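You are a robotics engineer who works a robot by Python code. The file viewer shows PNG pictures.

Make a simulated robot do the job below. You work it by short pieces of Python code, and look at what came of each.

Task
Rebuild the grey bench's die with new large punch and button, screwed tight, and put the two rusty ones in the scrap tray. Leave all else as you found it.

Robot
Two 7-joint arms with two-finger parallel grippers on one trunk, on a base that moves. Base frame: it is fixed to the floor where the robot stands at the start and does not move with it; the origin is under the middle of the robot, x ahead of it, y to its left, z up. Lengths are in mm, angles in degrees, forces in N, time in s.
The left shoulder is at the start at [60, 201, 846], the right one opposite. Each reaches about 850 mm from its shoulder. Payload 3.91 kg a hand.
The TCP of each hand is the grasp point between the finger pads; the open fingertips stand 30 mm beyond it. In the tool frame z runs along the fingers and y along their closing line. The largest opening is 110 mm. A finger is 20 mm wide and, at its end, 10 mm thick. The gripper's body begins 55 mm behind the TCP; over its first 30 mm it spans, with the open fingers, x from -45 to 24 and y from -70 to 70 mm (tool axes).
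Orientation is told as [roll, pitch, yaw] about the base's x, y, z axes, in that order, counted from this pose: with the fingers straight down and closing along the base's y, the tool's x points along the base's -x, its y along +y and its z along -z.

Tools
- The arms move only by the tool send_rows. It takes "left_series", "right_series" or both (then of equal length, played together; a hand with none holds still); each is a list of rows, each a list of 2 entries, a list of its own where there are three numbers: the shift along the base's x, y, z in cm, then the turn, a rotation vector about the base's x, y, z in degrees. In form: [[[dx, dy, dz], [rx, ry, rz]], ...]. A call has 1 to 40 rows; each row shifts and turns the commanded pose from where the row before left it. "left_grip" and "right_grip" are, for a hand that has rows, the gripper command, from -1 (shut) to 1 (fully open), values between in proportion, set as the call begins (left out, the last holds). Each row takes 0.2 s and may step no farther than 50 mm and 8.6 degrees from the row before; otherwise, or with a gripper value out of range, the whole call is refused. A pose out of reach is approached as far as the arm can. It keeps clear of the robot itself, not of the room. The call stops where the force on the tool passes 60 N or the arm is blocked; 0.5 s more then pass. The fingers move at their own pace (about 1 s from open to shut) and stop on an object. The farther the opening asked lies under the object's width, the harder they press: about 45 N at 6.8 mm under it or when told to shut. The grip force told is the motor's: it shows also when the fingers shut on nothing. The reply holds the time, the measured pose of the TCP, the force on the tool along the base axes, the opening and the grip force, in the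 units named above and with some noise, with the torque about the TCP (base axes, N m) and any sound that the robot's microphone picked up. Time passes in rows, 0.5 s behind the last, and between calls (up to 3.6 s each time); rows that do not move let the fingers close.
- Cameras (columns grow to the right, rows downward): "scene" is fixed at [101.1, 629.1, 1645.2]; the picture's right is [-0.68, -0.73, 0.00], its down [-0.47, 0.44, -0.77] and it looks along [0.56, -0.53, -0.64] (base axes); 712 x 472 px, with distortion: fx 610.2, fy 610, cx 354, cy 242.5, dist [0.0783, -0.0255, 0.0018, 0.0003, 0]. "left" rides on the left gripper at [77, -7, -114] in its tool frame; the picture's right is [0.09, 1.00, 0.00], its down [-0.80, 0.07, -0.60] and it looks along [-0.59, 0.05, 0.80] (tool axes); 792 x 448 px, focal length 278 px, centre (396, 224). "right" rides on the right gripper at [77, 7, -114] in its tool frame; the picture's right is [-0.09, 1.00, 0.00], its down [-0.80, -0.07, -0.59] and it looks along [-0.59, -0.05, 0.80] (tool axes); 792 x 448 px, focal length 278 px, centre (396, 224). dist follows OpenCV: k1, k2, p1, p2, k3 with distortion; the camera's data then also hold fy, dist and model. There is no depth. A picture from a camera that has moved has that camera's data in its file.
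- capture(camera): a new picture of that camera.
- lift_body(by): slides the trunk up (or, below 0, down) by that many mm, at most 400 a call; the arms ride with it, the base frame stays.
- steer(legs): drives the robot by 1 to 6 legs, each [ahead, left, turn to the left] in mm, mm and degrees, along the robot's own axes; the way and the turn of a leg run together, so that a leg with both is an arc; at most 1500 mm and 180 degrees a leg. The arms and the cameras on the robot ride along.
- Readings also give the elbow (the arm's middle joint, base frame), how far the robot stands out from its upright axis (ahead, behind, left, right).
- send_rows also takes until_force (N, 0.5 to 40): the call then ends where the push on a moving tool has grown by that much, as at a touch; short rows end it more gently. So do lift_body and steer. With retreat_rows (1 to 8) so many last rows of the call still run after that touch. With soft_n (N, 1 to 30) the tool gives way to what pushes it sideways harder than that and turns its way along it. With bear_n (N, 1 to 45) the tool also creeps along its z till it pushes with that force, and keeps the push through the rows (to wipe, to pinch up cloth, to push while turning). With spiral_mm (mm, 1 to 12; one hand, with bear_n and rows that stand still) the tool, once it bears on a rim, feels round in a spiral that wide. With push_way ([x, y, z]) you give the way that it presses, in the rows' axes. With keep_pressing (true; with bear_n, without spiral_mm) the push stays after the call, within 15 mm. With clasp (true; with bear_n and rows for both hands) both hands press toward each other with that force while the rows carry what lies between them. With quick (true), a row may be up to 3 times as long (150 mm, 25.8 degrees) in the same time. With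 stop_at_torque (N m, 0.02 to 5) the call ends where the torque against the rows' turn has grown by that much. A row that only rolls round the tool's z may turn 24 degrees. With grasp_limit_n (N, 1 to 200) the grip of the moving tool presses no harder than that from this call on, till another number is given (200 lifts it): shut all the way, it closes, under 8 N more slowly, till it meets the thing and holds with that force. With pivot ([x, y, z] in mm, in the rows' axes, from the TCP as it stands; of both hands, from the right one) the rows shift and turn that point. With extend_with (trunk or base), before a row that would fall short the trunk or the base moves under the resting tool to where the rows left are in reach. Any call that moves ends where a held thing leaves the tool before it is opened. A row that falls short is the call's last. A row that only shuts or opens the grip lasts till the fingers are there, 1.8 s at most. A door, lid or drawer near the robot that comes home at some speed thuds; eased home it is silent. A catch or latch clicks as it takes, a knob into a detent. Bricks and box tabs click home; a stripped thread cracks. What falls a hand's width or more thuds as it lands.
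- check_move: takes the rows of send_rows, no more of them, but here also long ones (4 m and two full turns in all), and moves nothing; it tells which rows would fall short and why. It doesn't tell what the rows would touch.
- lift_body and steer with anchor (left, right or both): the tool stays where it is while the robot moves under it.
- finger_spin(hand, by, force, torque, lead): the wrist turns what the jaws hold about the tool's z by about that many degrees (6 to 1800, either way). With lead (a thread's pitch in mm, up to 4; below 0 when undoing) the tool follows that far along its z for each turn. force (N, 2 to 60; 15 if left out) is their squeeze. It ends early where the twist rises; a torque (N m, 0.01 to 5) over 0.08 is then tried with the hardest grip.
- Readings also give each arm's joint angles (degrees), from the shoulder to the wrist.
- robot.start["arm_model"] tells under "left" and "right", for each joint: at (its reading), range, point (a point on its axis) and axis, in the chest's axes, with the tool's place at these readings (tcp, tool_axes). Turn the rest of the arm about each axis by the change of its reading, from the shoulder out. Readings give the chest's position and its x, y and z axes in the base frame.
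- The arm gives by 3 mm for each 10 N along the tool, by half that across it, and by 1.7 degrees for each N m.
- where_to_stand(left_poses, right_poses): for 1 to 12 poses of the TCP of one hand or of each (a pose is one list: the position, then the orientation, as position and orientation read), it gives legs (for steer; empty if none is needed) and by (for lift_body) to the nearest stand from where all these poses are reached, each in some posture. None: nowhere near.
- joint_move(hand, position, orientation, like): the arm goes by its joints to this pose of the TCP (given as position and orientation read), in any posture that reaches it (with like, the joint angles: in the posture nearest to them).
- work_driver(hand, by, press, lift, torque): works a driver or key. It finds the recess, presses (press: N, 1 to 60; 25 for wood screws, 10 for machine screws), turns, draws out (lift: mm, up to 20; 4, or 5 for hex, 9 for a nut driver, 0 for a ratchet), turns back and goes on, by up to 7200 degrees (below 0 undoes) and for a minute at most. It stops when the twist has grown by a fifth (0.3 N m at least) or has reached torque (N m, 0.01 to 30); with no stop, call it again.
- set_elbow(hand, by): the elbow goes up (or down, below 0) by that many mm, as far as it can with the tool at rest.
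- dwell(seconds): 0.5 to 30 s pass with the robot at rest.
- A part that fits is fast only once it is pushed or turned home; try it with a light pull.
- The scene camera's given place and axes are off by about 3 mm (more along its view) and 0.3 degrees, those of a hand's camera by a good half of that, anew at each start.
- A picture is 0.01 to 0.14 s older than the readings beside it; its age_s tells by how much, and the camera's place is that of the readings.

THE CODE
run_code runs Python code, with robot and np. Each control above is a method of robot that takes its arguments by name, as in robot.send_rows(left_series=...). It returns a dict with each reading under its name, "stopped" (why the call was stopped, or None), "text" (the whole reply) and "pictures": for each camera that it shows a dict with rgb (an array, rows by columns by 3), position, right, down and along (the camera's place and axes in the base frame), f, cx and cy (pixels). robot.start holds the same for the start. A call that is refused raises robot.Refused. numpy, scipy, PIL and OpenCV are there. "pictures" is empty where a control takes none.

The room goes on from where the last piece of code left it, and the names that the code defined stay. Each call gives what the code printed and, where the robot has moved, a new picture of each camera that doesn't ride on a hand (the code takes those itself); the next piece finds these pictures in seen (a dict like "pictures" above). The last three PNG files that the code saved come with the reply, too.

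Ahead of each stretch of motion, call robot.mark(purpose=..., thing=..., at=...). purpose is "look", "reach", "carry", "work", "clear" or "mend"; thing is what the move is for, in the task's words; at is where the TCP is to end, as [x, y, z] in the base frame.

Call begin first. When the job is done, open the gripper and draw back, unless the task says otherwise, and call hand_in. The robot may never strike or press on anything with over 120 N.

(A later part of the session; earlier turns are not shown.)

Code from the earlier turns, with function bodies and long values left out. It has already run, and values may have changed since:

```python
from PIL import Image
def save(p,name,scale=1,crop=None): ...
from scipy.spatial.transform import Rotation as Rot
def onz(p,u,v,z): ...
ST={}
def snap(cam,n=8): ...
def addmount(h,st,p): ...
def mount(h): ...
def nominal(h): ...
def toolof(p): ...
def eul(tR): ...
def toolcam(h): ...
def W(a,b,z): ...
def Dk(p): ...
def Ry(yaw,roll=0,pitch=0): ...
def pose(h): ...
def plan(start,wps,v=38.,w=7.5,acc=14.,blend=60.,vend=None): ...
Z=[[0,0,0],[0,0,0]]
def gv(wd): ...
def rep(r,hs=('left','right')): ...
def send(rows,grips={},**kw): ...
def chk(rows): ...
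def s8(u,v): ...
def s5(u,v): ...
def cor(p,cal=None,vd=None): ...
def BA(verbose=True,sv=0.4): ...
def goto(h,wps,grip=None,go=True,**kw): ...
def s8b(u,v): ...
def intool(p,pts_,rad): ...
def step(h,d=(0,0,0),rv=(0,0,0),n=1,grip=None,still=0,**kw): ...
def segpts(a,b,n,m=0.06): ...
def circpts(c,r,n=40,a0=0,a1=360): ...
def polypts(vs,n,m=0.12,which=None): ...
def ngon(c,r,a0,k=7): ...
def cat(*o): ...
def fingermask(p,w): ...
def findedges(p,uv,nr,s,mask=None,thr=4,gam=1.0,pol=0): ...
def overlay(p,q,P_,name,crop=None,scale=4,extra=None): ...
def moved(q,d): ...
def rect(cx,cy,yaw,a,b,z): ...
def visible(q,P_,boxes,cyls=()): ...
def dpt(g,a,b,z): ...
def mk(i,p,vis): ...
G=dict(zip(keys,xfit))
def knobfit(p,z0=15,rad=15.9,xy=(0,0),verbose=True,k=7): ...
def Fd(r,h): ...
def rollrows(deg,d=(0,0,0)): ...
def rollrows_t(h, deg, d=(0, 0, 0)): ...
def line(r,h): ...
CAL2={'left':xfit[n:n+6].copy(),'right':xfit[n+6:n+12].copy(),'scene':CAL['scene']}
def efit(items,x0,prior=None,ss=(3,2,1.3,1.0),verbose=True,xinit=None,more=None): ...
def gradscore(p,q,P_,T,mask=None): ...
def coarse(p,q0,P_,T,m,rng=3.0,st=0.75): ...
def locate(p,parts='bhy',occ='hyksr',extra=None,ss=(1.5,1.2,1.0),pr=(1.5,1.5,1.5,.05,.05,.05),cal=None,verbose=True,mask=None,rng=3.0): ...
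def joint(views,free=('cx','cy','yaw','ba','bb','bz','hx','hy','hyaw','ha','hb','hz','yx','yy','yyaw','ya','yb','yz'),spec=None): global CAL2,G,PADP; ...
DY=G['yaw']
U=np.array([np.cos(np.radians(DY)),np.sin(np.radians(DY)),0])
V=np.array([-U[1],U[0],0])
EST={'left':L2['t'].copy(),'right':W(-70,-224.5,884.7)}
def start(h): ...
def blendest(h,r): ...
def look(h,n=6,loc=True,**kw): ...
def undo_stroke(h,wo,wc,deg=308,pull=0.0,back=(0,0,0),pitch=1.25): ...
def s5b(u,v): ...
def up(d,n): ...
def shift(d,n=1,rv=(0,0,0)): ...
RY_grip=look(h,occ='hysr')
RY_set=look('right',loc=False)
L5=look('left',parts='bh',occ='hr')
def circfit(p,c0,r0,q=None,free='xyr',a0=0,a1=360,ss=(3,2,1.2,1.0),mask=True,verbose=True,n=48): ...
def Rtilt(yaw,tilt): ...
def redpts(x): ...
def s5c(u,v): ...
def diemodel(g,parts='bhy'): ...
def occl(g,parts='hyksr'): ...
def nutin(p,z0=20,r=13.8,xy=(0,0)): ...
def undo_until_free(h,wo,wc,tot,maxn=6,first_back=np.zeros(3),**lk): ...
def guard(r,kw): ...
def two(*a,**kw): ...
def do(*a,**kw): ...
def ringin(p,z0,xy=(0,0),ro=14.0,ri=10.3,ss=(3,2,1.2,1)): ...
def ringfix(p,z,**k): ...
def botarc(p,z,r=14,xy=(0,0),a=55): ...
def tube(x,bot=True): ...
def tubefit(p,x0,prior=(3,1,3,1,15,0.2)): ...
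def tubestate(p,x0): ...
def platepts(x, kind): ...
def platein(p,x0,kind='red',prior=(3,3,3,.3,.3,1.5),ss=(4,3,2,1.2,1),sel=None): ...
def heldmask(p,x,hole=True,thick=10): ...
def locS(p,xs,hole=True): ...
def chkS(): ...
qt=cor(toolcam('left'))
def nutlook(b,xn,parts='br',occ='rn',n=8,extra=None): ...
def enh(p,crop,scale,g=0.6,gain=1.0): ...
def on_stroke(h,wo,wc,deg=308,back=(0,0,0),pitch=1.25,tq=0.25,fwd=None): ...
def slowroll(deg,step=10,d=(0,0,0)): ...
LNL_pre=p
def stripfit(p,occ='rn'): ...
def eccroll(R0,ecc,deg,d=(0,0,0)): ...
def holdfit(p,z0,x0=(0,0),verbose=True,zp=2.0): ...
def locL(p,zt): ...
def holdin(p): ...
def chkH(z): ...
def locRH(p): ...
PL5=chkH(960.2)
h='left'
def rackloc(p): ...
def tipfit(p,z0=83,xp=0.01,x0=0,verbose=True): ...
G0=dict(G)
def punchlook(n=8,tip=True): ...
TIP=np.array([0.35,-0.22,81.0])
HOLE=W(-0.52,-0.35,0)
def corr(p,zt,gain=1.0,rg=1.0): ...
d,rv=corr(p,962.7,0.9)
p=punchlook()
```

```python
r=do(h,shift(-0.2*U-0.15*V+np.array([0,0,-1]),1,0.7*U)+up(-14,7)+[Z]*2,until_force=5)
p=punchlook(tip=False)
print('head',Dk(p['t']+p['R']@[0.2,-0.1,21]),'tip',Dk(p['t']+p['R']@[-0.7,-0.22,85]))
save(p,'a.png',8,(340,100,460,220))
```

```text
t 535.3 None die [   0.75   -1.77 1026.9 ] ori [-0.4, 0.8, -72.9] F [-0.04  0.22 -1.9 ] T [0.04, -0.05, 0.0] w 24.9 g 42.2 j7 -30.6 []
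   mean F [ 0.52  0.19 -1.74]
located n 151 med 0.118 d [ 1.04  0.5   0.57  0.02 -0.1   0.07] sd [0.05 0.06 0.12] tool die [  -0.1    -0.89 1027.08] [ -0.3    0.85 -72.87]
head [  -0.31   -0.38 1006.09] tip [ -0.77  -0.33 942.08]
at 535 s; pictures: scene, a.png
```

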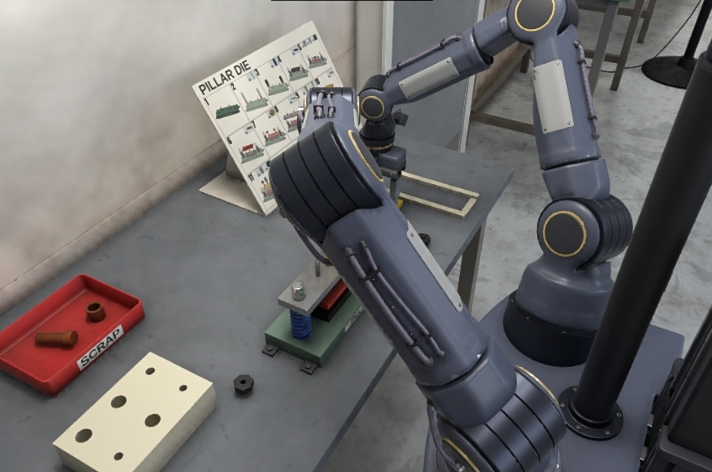

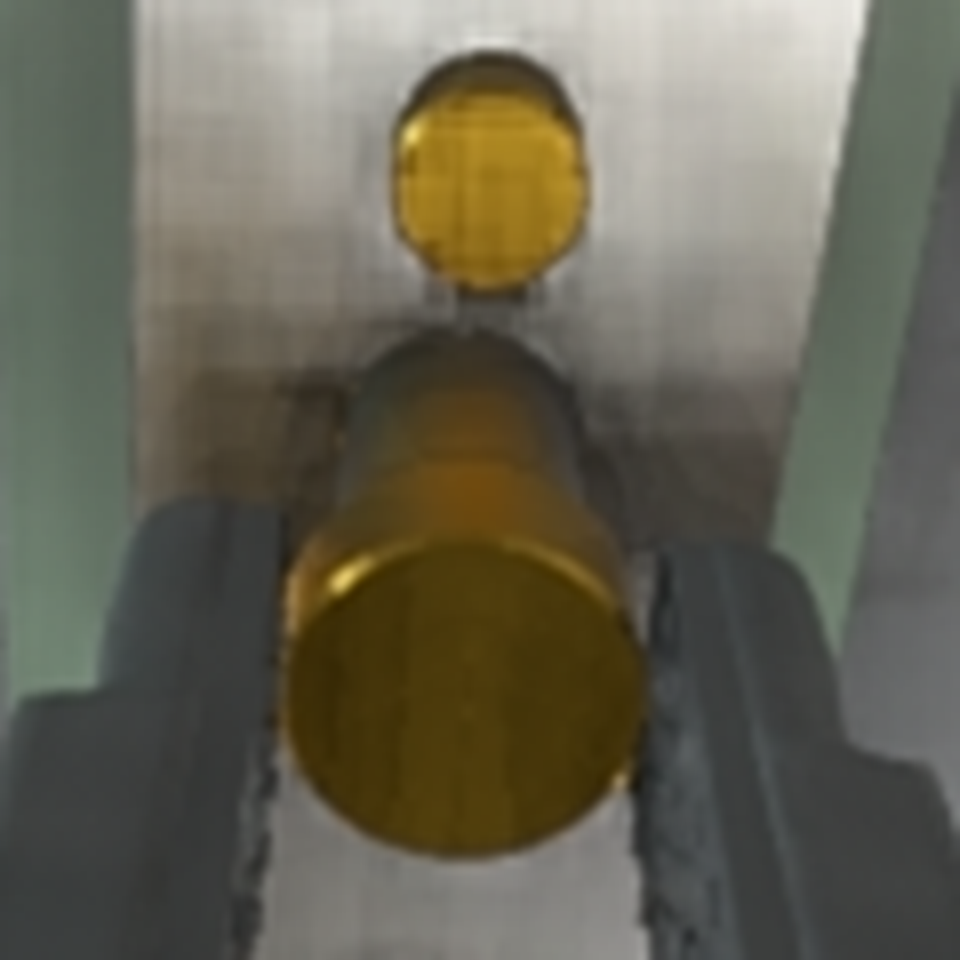

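```python
r=do(h,shift(-0.15*U+np.array([0,0,-3]),1,-0.2*V)+up(-16,5)+up(-18,10),until_force=6)
p=punchlook(tip=False)
xq2=efit([(p,lambda x:(qt,*circpts(x[:3],x[3],48)),fingermask(p,p['w']-1))],[0,0,20.93,12.5],[4,4,0.01,2],ss=(2,1.2,1),verbose=True)
print('head',Dk(p['t']+p['R']@[0.2,-0.1,21]),'tip',Dk(p['t']+p['R']@[-0.7,-0.22,85]))
save(p,'a.png',6,(320,80,480,240))
```

```text
t 539.1 stopped in row 16 (left hand): the force on the tool changed by as much as was asked; the commanded pose now lies on the row's line, as far along as the tool got die [ -0.2   -0.44 994.7 ] ori [-0.2, 0.8, -73.0] F [-2.87 -0.16 -1.2 ] T [-0.05, 0.07, 0.02] w 24.9 g 41.3 j7 -29.4 []
located n 146 med 0.136 d [ 1.2   0.74  0.14  0.05 -0.1   0.08] sd [0.04 0.04 0.09] tool die [ -0.16  -0.58 995.01] [ -0.05   0.77 -72.88]
efit n [28] med 0.141 x [-0.01  0.11 20.93 12.24] sd [0.05 0.08 0.01 0.04]
head [ -0.28  -0.1  974.01] tip [ -0.46  -0.13 910.01]
at 539 s; pictures: scene, a.png
```

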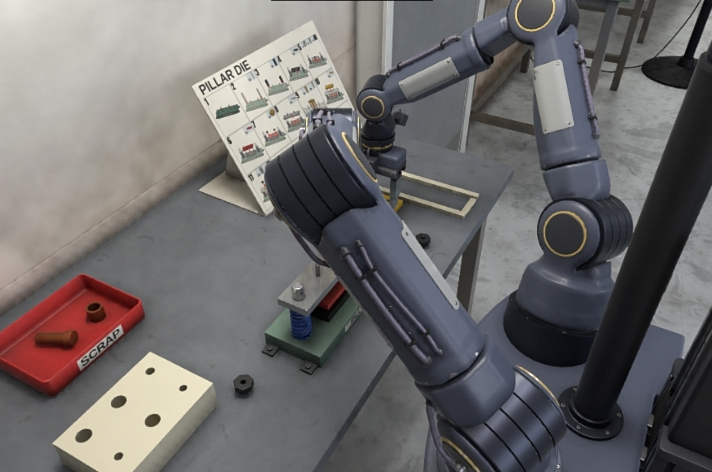

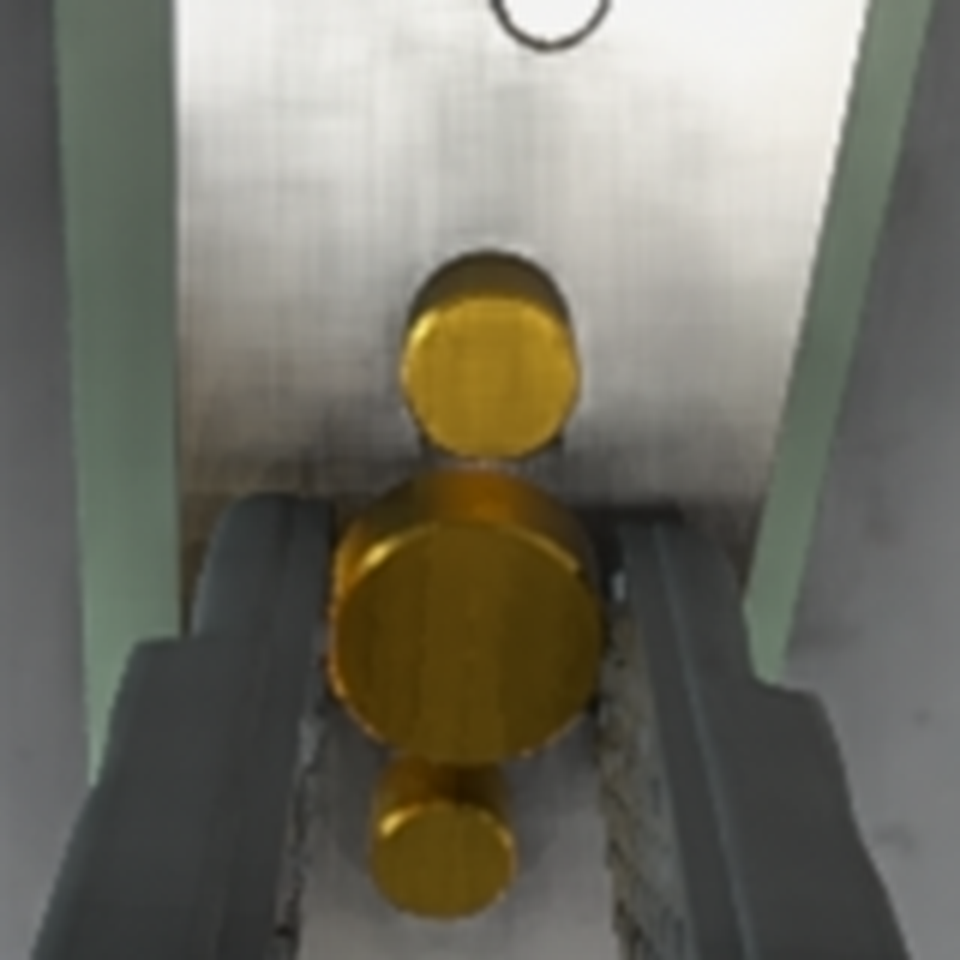

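```python
r=do(h,shift(-0.35*U+np.array([0,0,-1.6]),1))
robot.mark(purpose='clear',thing='new large punch',at=W(0,0,1040).tolist())
r=do(h,[Z]*2+up(48,3),42)
p=snap('left',10); p['w']=ST['left_grip_width']
ex=circpts(W(-0.52,57.65,995.5),3.3,24)
locate(p,parts='bh',occ='hr',extra=ex,rng=3.0); EST['left']=p['t'].copy(); LQ_set=p
for c,r_ in (((-0.5,-0.35),12.5),((-0.5,24.65),7.1),((-0.5,-25.35),7.1)):
    circfit(p,W(*c,972.2),r_,free='xyr')
overlay(p,p['q'],circpts(W(-0.5,-0.35,972.2),12.5,40)[0],'a.png',(320,40,480,240),6)
```

```text
t 539.6 None die [ -0.2   -0.44 994.6 ] ori [-0.1, 0.7, -73.1] F [-2.9  1.1  4.1] T [-0.1, 0.07, 0.01] w 24.9 g 41.3 j7 -29.4 []
 t 542.5 None die [  -0.45   -1.61 1041.8 ] ori [-0.1, 0.8, -73.0] F [ 0.15 -0.88  0.7 ] T [-0.03, -0.01, -0.02] w 42.2 g 0.0 j7 -31.4 []
located n 147 med 0.136 d [ 0.64  0.    0.06  0.04 -0.03  0.02] sd [0.06 0.06 0.13] tool die [   0.04   -0.43 1041.7 ] [ -0.08   0.74 -72.93]
circle [ -0.17  -0.41 972.2 ] r 13.14 n 48 med 0.14 sd [0.05 0.05 0.   0.04]
circle [ -0.37  24.87 972.2 ] r 7.45 n 48 med 0.22 sd [0.05 0.07 0.   0.04]
circle [ -0.51 -25.55 972.2 ] r 7.43 n 48 med 0.13 sd [0.05 0.06 0.   0.04]
at 542 s; pictures: scene, a.png
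```

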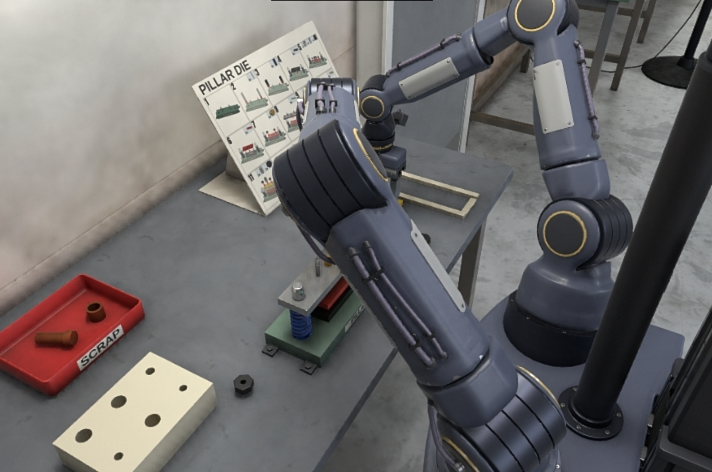

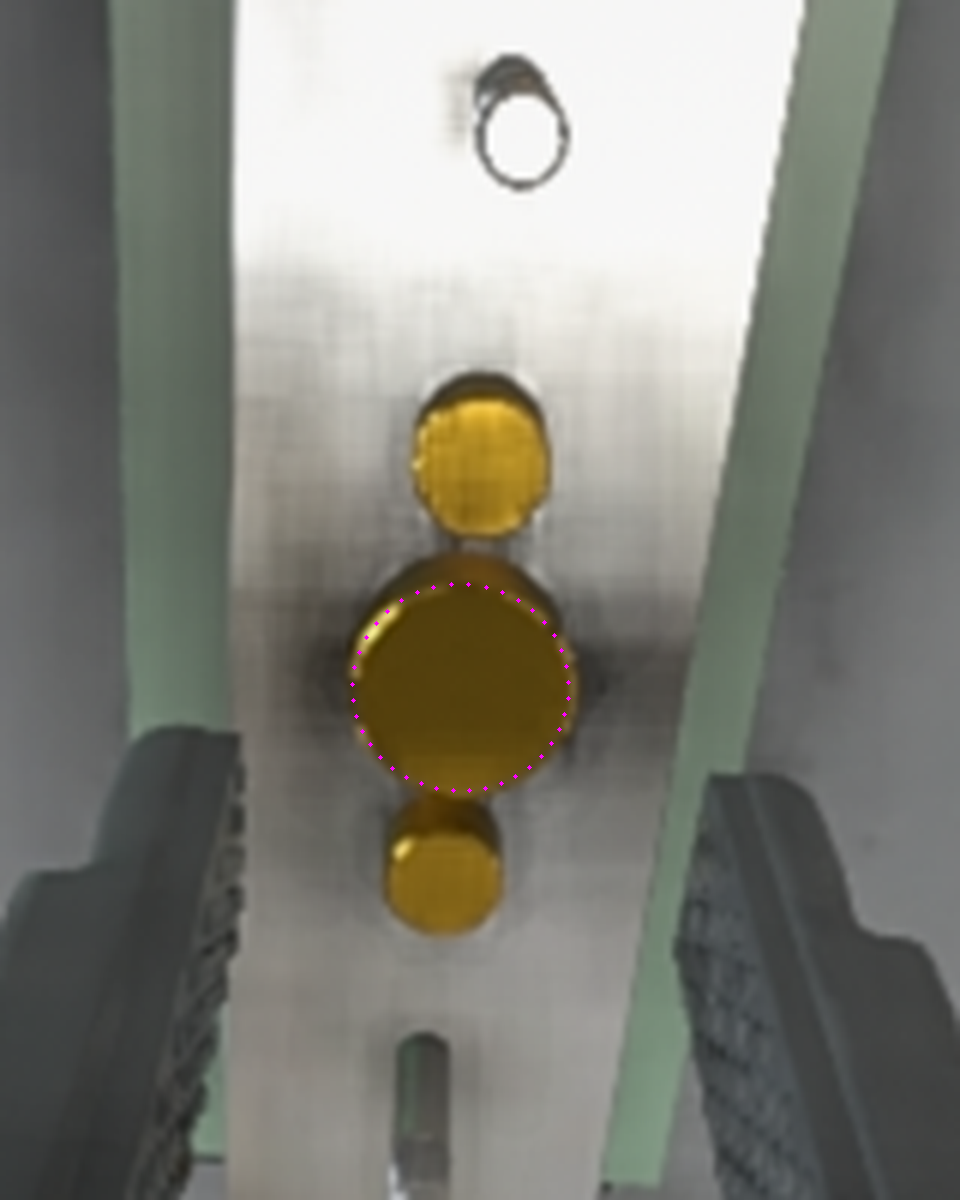

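```python
def heads(p,g,off):
    global G
    Gs=G; G=g
    pc=dict(p); locate(pc,parts='b',occ='hr',extra=circpts(W(0,-115,984),7.3,8),rng=3.0,verbose=True)
    pc=dict(p); locate(pc,parts='bh',occ='hr',extra=circpts(W(off[0],58+off[1],995.5),3.3,24),rng=3.0)
    o=[circfit(pc,W(off[0],b+off[1],972.2),r_,free='xyr') for b,r_ in ((0,13),(25,7.4),(-25,7.4))]
    # height of the heads if their pitch is 50 and the big one is on the line between them
    G=Gs; return pc
a=heads(L5,G0,(0,0)); b=heads(LQ_set,G,(-0.52,-0.35))
c=(340,60,460,220)
Image.fromarray(np.hstack([enh(L5,c,7,0.8),enh(LQ_set,c,7,0.8)])).save('a.png')
s=snap('scene',6); save(s,'b.png',6,(260,220,400,350))
```

```text
located n 60 med 0.07 d [-0.19  1.09  0.88  0.01  0.    0.03] sd [0.2  0.39 0.18] tool die [   0.22    1.63 1046.7 ] [ -0.06   0.44 -72.83]
located n 150 med 0.117 d [-0.27  0.26  0.87  0.05 -0.08  0.05] sd [0.06 0.07 0.14] tool die [  -0.1     0.86 1046.69] [  0.04   0.45 -72.82]
circle [  0.02   0.36 972.2 ] r 13.01 n 48 med 0.1 sd [0.05 0.05 0.   0.03]
circle [  0.26  25.19 972.2 ] r 7.27 n 48 med 0.15 sd [0.05 0.04 0.   0.03]
circle [  0.04 -24.9  972.2 ] r 7.47 n 48 med 0.09 sd [0.05 0.05 0.   0.04]
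located n 60 med 0.088 d [0.59 0.61 0.08 0.01 0.   0.02] sd [0.2  0.38 0.18] tool die [   0.18    0.16 1041.71] [ -0.11   0.72 -72.94]
located n 147 med 0.136 d [ 0.64  0.    0.06  0.04 -0.03  0.02] sd [0.06 0.06 0.13] tool die [   0.04   -0.43 1041.7 ] [ -0.08   0.74 -72.93]
circle [ -0.17  -0.41 972.2 ] r 13.14 n 48 med 0.14 sd [0.05 0.05 0.   0.04]
circle [ -0.38  24.88 972.2 ] r 7.45 n 48 med 0.22 sd [0.05 0.07 0.   0.04]
circle [ -0.52 -25.55 972.2 ] r 7.43 n 48 med 0.13 sd [0.05 0.06 0.   0.04]
at 542 s; pictures: a.png, b.png
```

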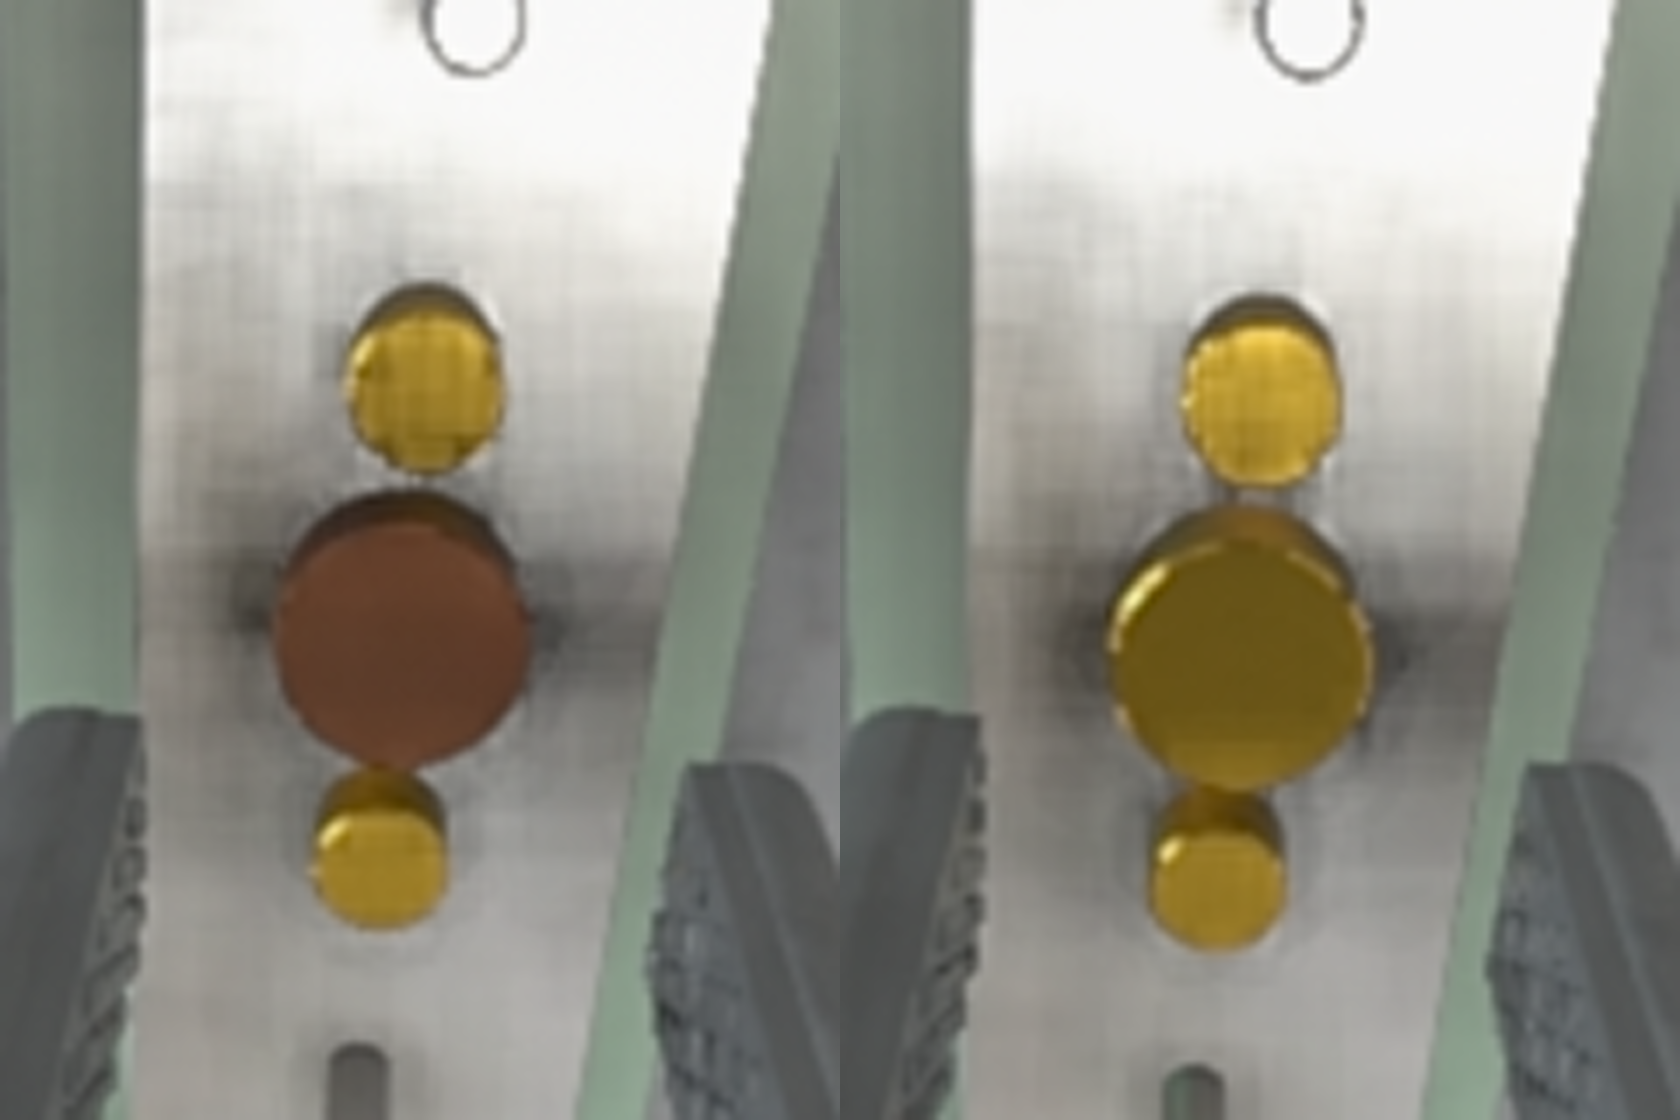

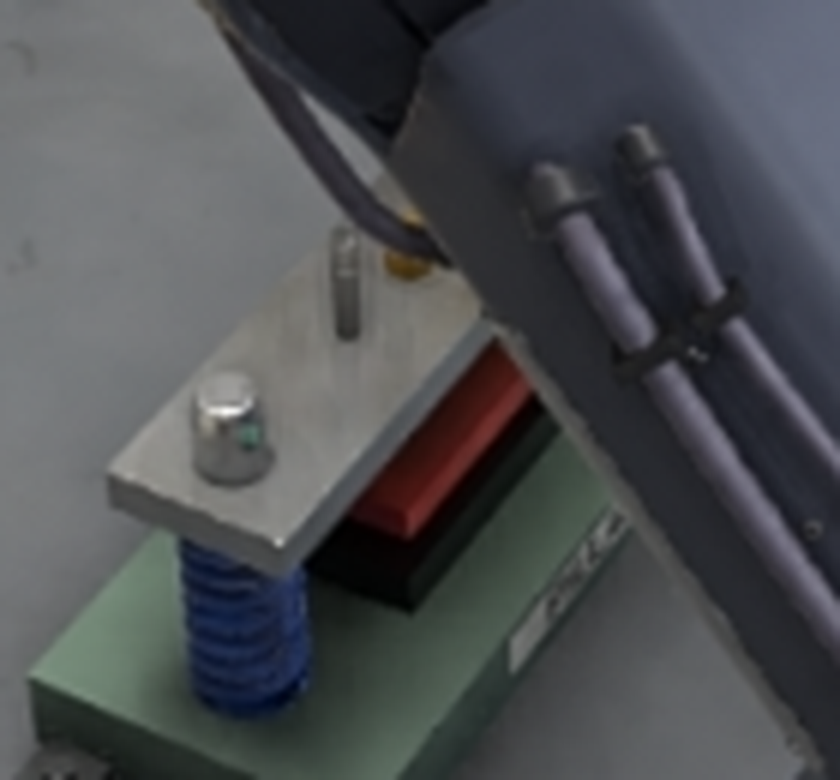

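```python
PR=snap('right',8); PR['w']=ST['right_grip_width']
xy_pre=platein(PR,[0,0,63.5,0,0,0],'yellow')
xy_set=platein(RY_set,[0,0,19.8,0,0,0],'yellow'); xy_g=platein(RY_grip,[0,0,19.8,0,0,0],'yellow')
t,R=toolof(PR); print(Dk(t),eul(R),'plate',Dk(t+R@xy_pre[:3]))
# knobs
def knobw(p,q,c0,verbose=True):
    best=None
    for a0 in np.arange(0,360/7,4):
        x=efit([(p,lambda x:(q,*polypts(ngon(x[:3],15.9,x[3],7),10)),None)],[*c0,a0],[4,4,0.01,10],ss=(4,2.5,1.5,1),verbose=False)
        if best is None or efit.med<best[0]: best=(efit.med,x)
    print('knob',Dk(best[1][:3]),'angle',best[1][3]%(360/7),'med',best[0]); return best[1]
kL=knobw(PL5,PL5['q'],W(27.5,237.7,869.3)); kL2=knobw(LNL_pre,LNL_pre['q'],W(27.5,237.7,869.3))
kR=knobw(PR,cor(PR,CAL2),W(-69,-223.5,869.3))
overlay(PL5,PL5['q'],polypts(ngon(kL[:3],15.9,kL[3],7),10)[0],'a.png',(370,90,450,150),10)
overlay(PR,cor(PR,CAL2),polypts(ngon(kR[:3],15.9,kR[3],7),10)[0],'b.png',(530,150,610,220),10)
```

```text
plate in tool [-1.5   1.6  64.28 -0.14 -0.24 -0.1 ] med 0.088 sd [0.03 0.03 0.11 0.22 0.09 0.03]
plate in tool [-0.36  0.04 18.97  0.08  0.25 -0.02] med 0.125 sd [0.03 0.04 0.14 0.27 0.15 0.04]
plate in tool [-0.25 -0.1  19.66 -0.09  0.26  0.03] med 0.094 sd [0.03 0.04 0.15 0.28 0.15 0.04]
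[  57.36 -256.14  924.31] [  0.03  -0.01 107.04] plate [  55.72 -254.63  860.03]
knob [ 27.95 239.28 869.3 ] angle 37.16206729316674 med 0.16196415831685895
knob [ 28.5  238.86 869.3 ] angle 35.773253485607185 med 0.16054019399574304
knob [ -67.46 -223.89  869.3 ] angle 15.325490040088926 med 0.1517968980892711
at 542 s; pictures: a.png, b.png
```

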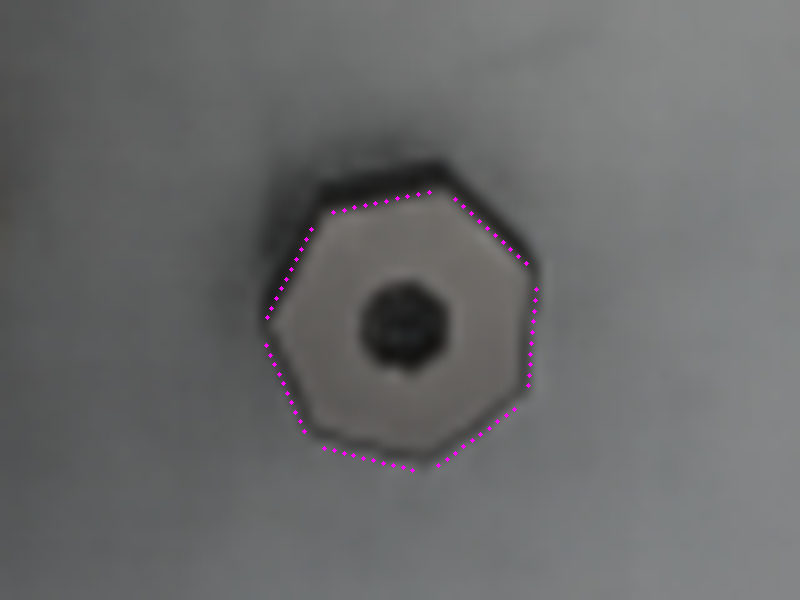

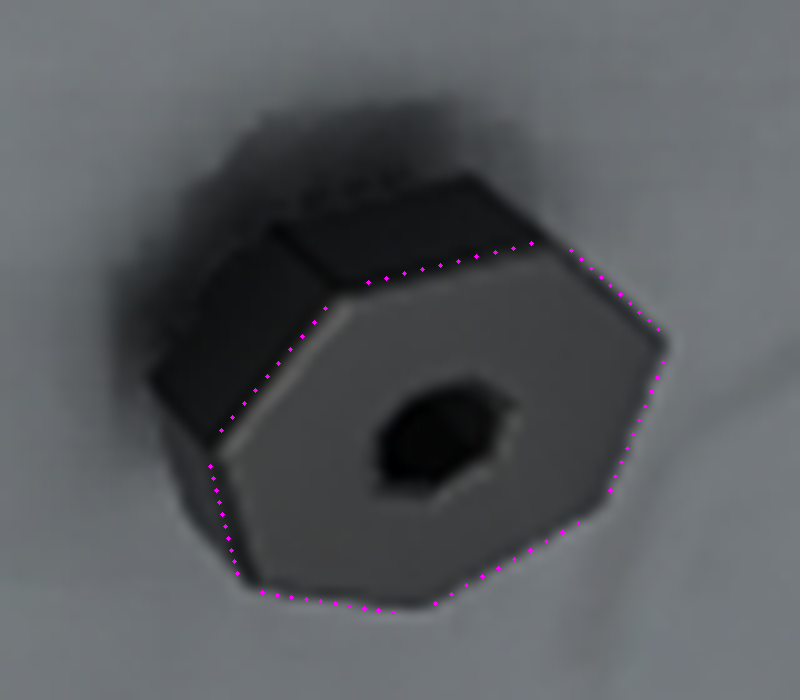

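```python
EST['right']=t.copy()
tg=t+R@np.array([xy_pre[0],xy_pre[1],64.28-19.9])
robot.mark(purpose='reach',thing='yellow top plate',at=tg.tolist())
wr=[(np.r_[tg[:2],t[2]-15],Ry(DY+90),5),(tg,Ry(DY+90))]
wl=[(W(8,60,1050),Ry(-55),30),(W(28.2,239.1,1045),Ry(-5),45),(W(28.2,239.1,915),Ry(23.6))]
rows=two(wr,wl,go=False,pl=dict(v=32,w=8),pr=dict(v=9,acc=5),dr=7)
r=two(wr,wl,gl=44,pl=dict(v=32,w=8),pr=dict(v=9,acc=5),dr=7)
PR=snap('right',8); PR['w']=ST['right_grip_width']; x=platein(PR,[0,0,20,0,0,0],'yellow')
p=snap('left',8); p['w']=ST['left_grip_width']; LK_pre=p
save(p,'a.png',1.6); s=snap('scene',8); save(s,'b.png',6,(260,190,420,350))
```

```text
{'right': 14, 'left': 15}
15 rows: every row is in reach
t 546.0 stopped: None ["left joints allow a turn about the tool's z of: [230.0, -210.0]", "right joints allow a turn about the tool's z of: [320.0, -110.0]"]
  right pos [826.0, -122.5, 881.0] die [  54.12 -254.3   881.  ] ori [0.1, 0.0, 107.2] F(die) [1.19 0.47 0.4 ] T [-0.01, 0.03, 0.02] w 71.8 g 0.1 
     j [21.8, 35.1, 15.0, 97.8, -37.7, 51.0, -74.4] elb [623.5, -253.2, 1284.2]
  left pos [655.7, 339.6, 914.0] die [ 27.09 237.44 914.  ] ori [0.0, -0.1, 23.6] F(die) [0.4  0.29 0.4 ] T [-0.07, -0.01, -0.04] w 44.1 g 0.0 
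     j [-4.4, 31.0, 0.6, 105.1, -27.3, 48.9, 30.2] elb [417.6, 367.6, 1327.0]
    right est [  55.73 -254.63  879.93] cam-pose die [  54.96 -254.8   881.55] [  0.09   0.03 107.12]
    left est [ 28.2 239.1 915. ] cam-pose die [ 26.96 238.38 915.54] [-0.07 -0.04 23.69]
plate in tool [-0.27  0.16 20.17  0.01  0.05 -0.01] med 0.129 sd [0.03 0.03 0.12 0.27 0.14 0.03]
at 546 s; pictures: scene, a.png, b.png
```

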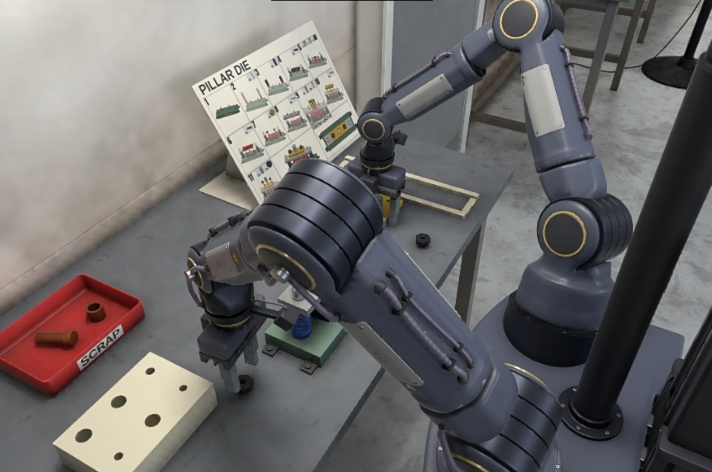

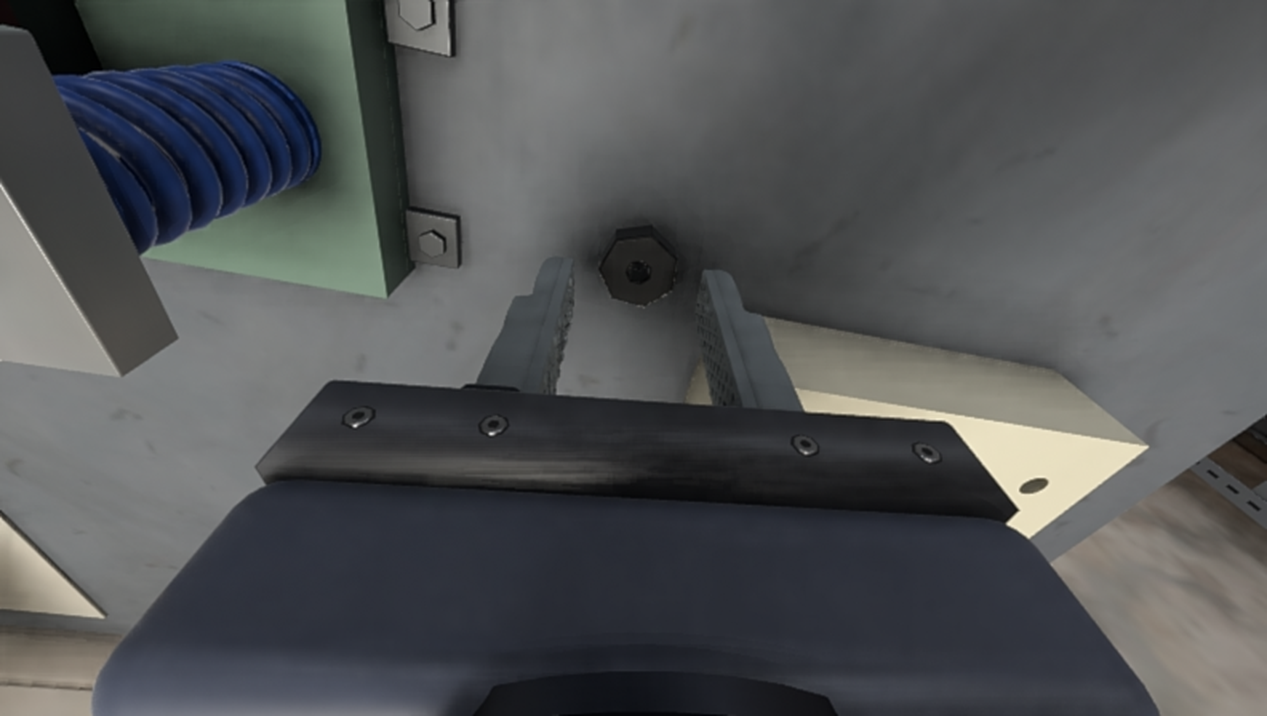

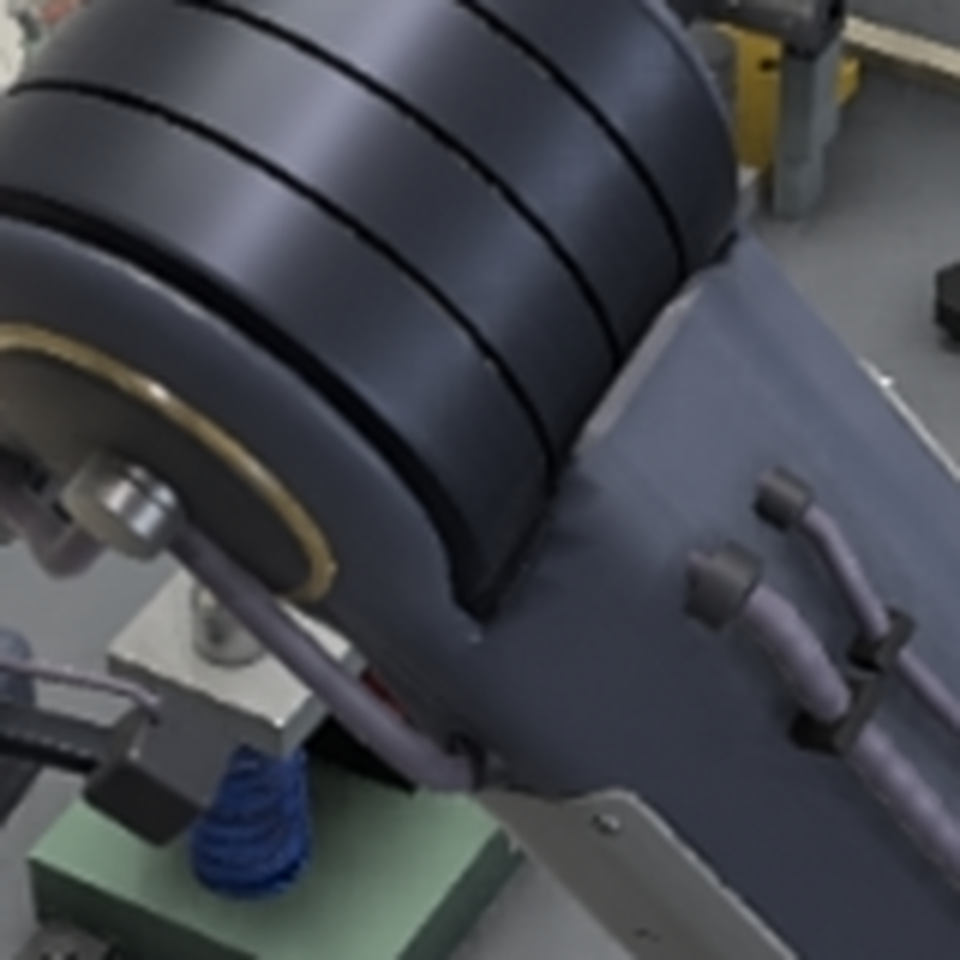

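```python
locate(p,parts='bh',occ='hr',rng=3.0); EST['left']=p['t'].copy()
k=knobw(p,p['q'],W(28.2,239.1,869.3))
overlay(p,p['q'],polypts(ngon(k[:3],15.9,k[3],7),10)[0],'a.png',(350,125,450,205),10)
print('vertex vs closing axis',(k[3]-(eul(p['R'])[2]+90)+360/28)%(360/14)-360/28, (k[3]-(eul(p['R'])[2]+90)+360/14)%(360/7)-360/14)
```

```text
located n 43 med 0.058 d [ 0.83 -0.23 -1.89  0.03 -0.05 -0.01] sd [0.16 0.06 0.05] tool die [ 27.69 237.92 913.65] [-0.07 -0.09 23.68]
knob [ 27.34 238.83 869.3 ] angle 37.06033047350398 med 0.2131560940920509
vertex vs closing axis 0.5237849017354215 -25.190500812550297
at 546 s; pictures: a.png
```

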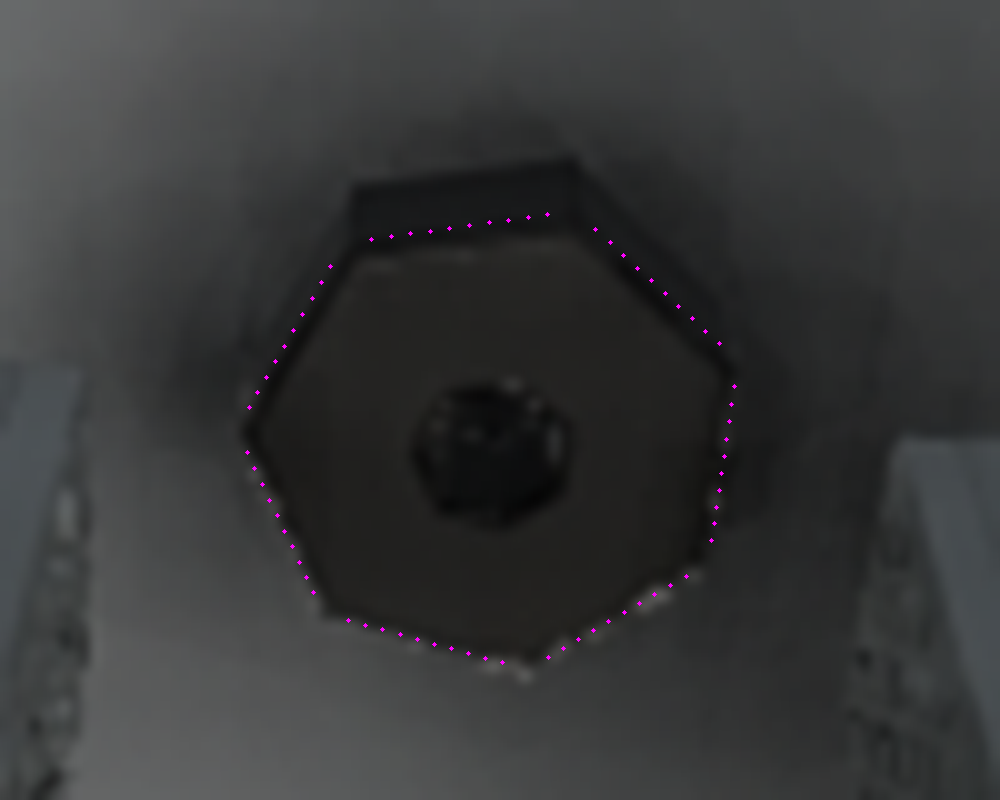

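```python
kc=onz(p['q'],399.2,170.5,869.3); print(Dk(kc))
tg=kc-0.79*p['R'][:,1]; tg[2]=884.5
robot.mark(purpose='reach',thing='knob',at=tg.tolist())
rows={'left':plan(start('left'),[(tg,Ry(23.8))],v=9,acc=6)}
rows['right']=[Z]*len(rows['left'])
r=send(rows,{'right':44,'left':40}); EST['left']=tg.copy()
p=snap('left',8); p['w']=ST['left_grip_width']
locate(p,parts='bh',occ='hr',rng=3.0); EST['left']=p['t'].copy()
save(p,'a.png',8,(340,130,460,235))
PR=snap('right',8); PR['w']=ST['right_grip_width']; xy=platein(PR,[0,0,20,0,0,0],'yellow')
```

```text
[ 27.81 238.85 869.3 ]
t 547.3 stopped: None ["left joints allow a turn about the tool's z of: [230.0, -210.0]", "right joints allow a turn about the tool's z of: [320.0, -110.0]"]
  left pos [655.6, 341.6, 885.0] die [ 27.58 239.38 885.  ] ori [0.0, 0.0, 23.6] F(die) [-1.18 -1.1  -0.1 ] T [0.04, 0.02, 0.04] w 39.9 g 0.1 
     j [-2.8, 34.7, 0.5, 106.0, -29.6, 44.5, 31.7] elb [434.8, 371.3, 1311.4]
  right pos [825.7, -121.4, 880.4] die [  54.16 -253.16  880.4 ] ori [0.2, 0.0, 107.1] F(die) [-1.98 -1.69 -0.6 ] T [0.03, -0.18, -0.04] w 55.6 g 44.7 
     j [21.7, 35.2, 14.9, 97.9, -37.8, 50.9, -74.3] elb [623.5, -253.2, 1284.2]
located n 31 med 0.041 d [ 0.65 -0.12  0.68 -0.01  0.    0.02] sd [1.02 0.39 1.04] tool die [ 27.67 239.52 884.25] [-0.05  0.17 23.57]
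plate in tool [-0.15  0.03 19.34  0.05  0.12 -0.05] med 0.125 sd [0.03 0.04 0.14 0.27 0.15 0.03]
at 547 s; pictures: scene, a.png
```

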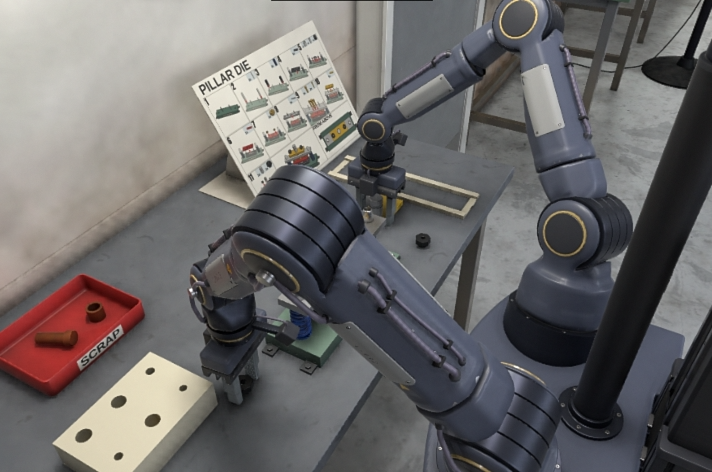

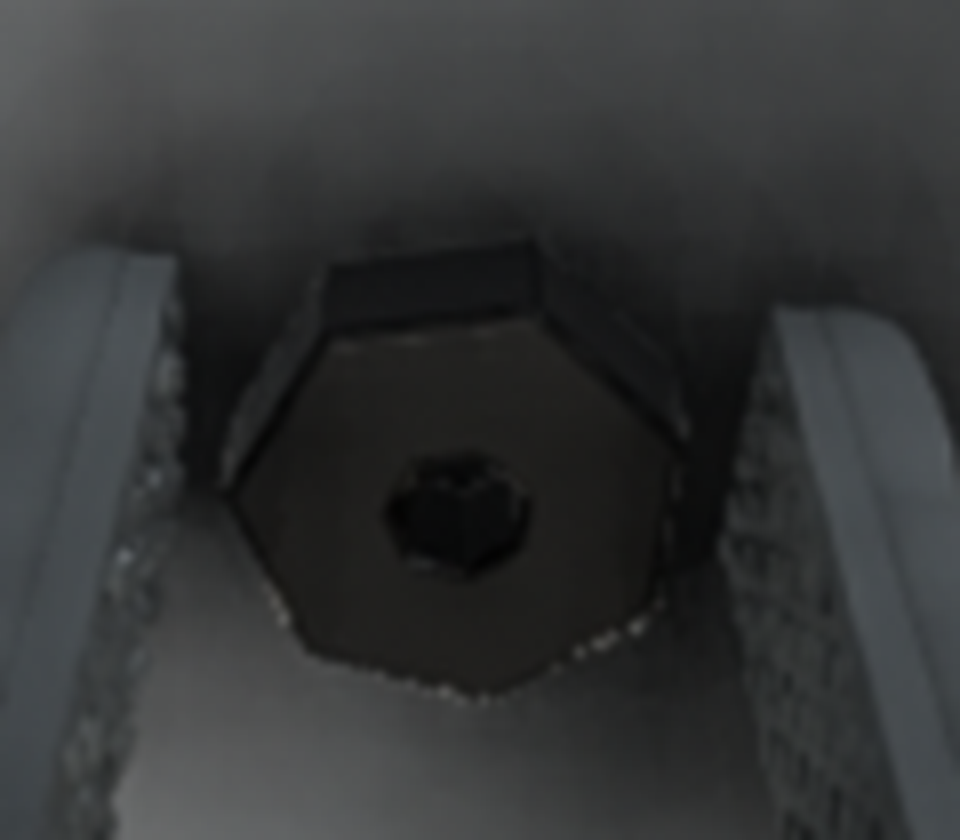

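```python
kt=onz(qt,397.25,194.4,15.2); print('knob in tool',kt)
dcor=p['R']@np.array([kt[0],kt[1]-0.79,0]); dcor[2]=0
r=do('left',shift(dcor*0.8,1)+[Z]*4,21)
p=snap('left',8); p['w']=ST['left_grip_width']; LK_grip=p
save(p,'a.png',8,(340,130,460,235))
assert 27<ST['left_grip_width']<32
robot.mark(purpose='carry',thing='yellow top plate',at=W(-0.5,-0.35,1004).tolist())
er=EST['right']; el=EST['left']
wr=[(np.r_[er[:2],1048],Ry(DY+90),35),(W(-0.5,-0.35,1050),Ry(DY+90),14),(W(-0.5,-0.35,1034),Ry(DY+90))]
wl=[(el+[0,0,60],Ry(35),30),(W(28,240,1055),Ry(107))]
rows=two(wr,wl,go=False,pl=dict(v=20,acc=7),pr=dict(v=28,acc=8))
r=two(wr,wl,pl=dict(v=20,acc=7),pr=dict(v=28,acc=8))
PR=snap('right',8); PR['w']=ST['right_grip_width']; xy=platein(PR,xy,'yellow'); save(PR,'b.png',1.6)
```

```text
knob in tool [-0.24 -0.33 15.2 ]
 t 548.9 None die [ 28.42 239.02 885.4 ] ori [0.0, 0.1, 23.6] F [-0.46 -0.49  0.1 ] T [-0.01, 0.02, -0.01] w 30.2 g 40.8 j7 31.8 []
   mean F [-0.1   0.24 -0.1 ]
{'right': 19, 'left': 16}
19 rows: every row is in reach
t 553.7 stopped: None ["left joints allow a turn about the tool's z of: [290.0, -70.0]", "right joints allow a turn about the tool's z of: [290.0, -160.0]"]
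  right pos [697.8, 106.9, 1036.4] die [  -1.03    2.64 1036.4 ] ori [0.1, 0.0, 107.1] F(die) [-0.14 -0.79 -9.7 ] T [0.01, 0.0, 0.0] w 55.6 g 45.2 
     j [-10.3, 30.2, 28.1, 95.4, -31.2, 73.2, -39.8] elb [583.7, -169.3, 1332.9]
  left pos [656.2, 341.0, 1055.2] die [  27.98  238.63 1055.2 ] ori [0.5, -0.1, 107.1] F(die) [ 0.57  1.18 -0.3 ] T [0.03, 0.01, -0.01] w 30.2 g 40.5 
     j [-21.4, 19.8, -12.3, 93.4, -16.5, 71.8, 105.2] elb [360.6, 331.0, 1361.3]
    right est [  -0.5    -0.35 1034.  ] cam-pose die [   0.42    0.29 1035.2 ] [  0.14   0.06 107.11]
    left est [  28.  240. 1055.] cam-pose die [  28.21  239.71 1055.5 ] [  0.51  -0.02 107.19]
plate in tool [-0.02 -0.05 24.05 -0.06  0.06 -0.01] med 0.114 sd [0.03 0.04 0.15 0.27 0.16 0.04]
at 554 s; pictures: scene, a.png, b.png
```

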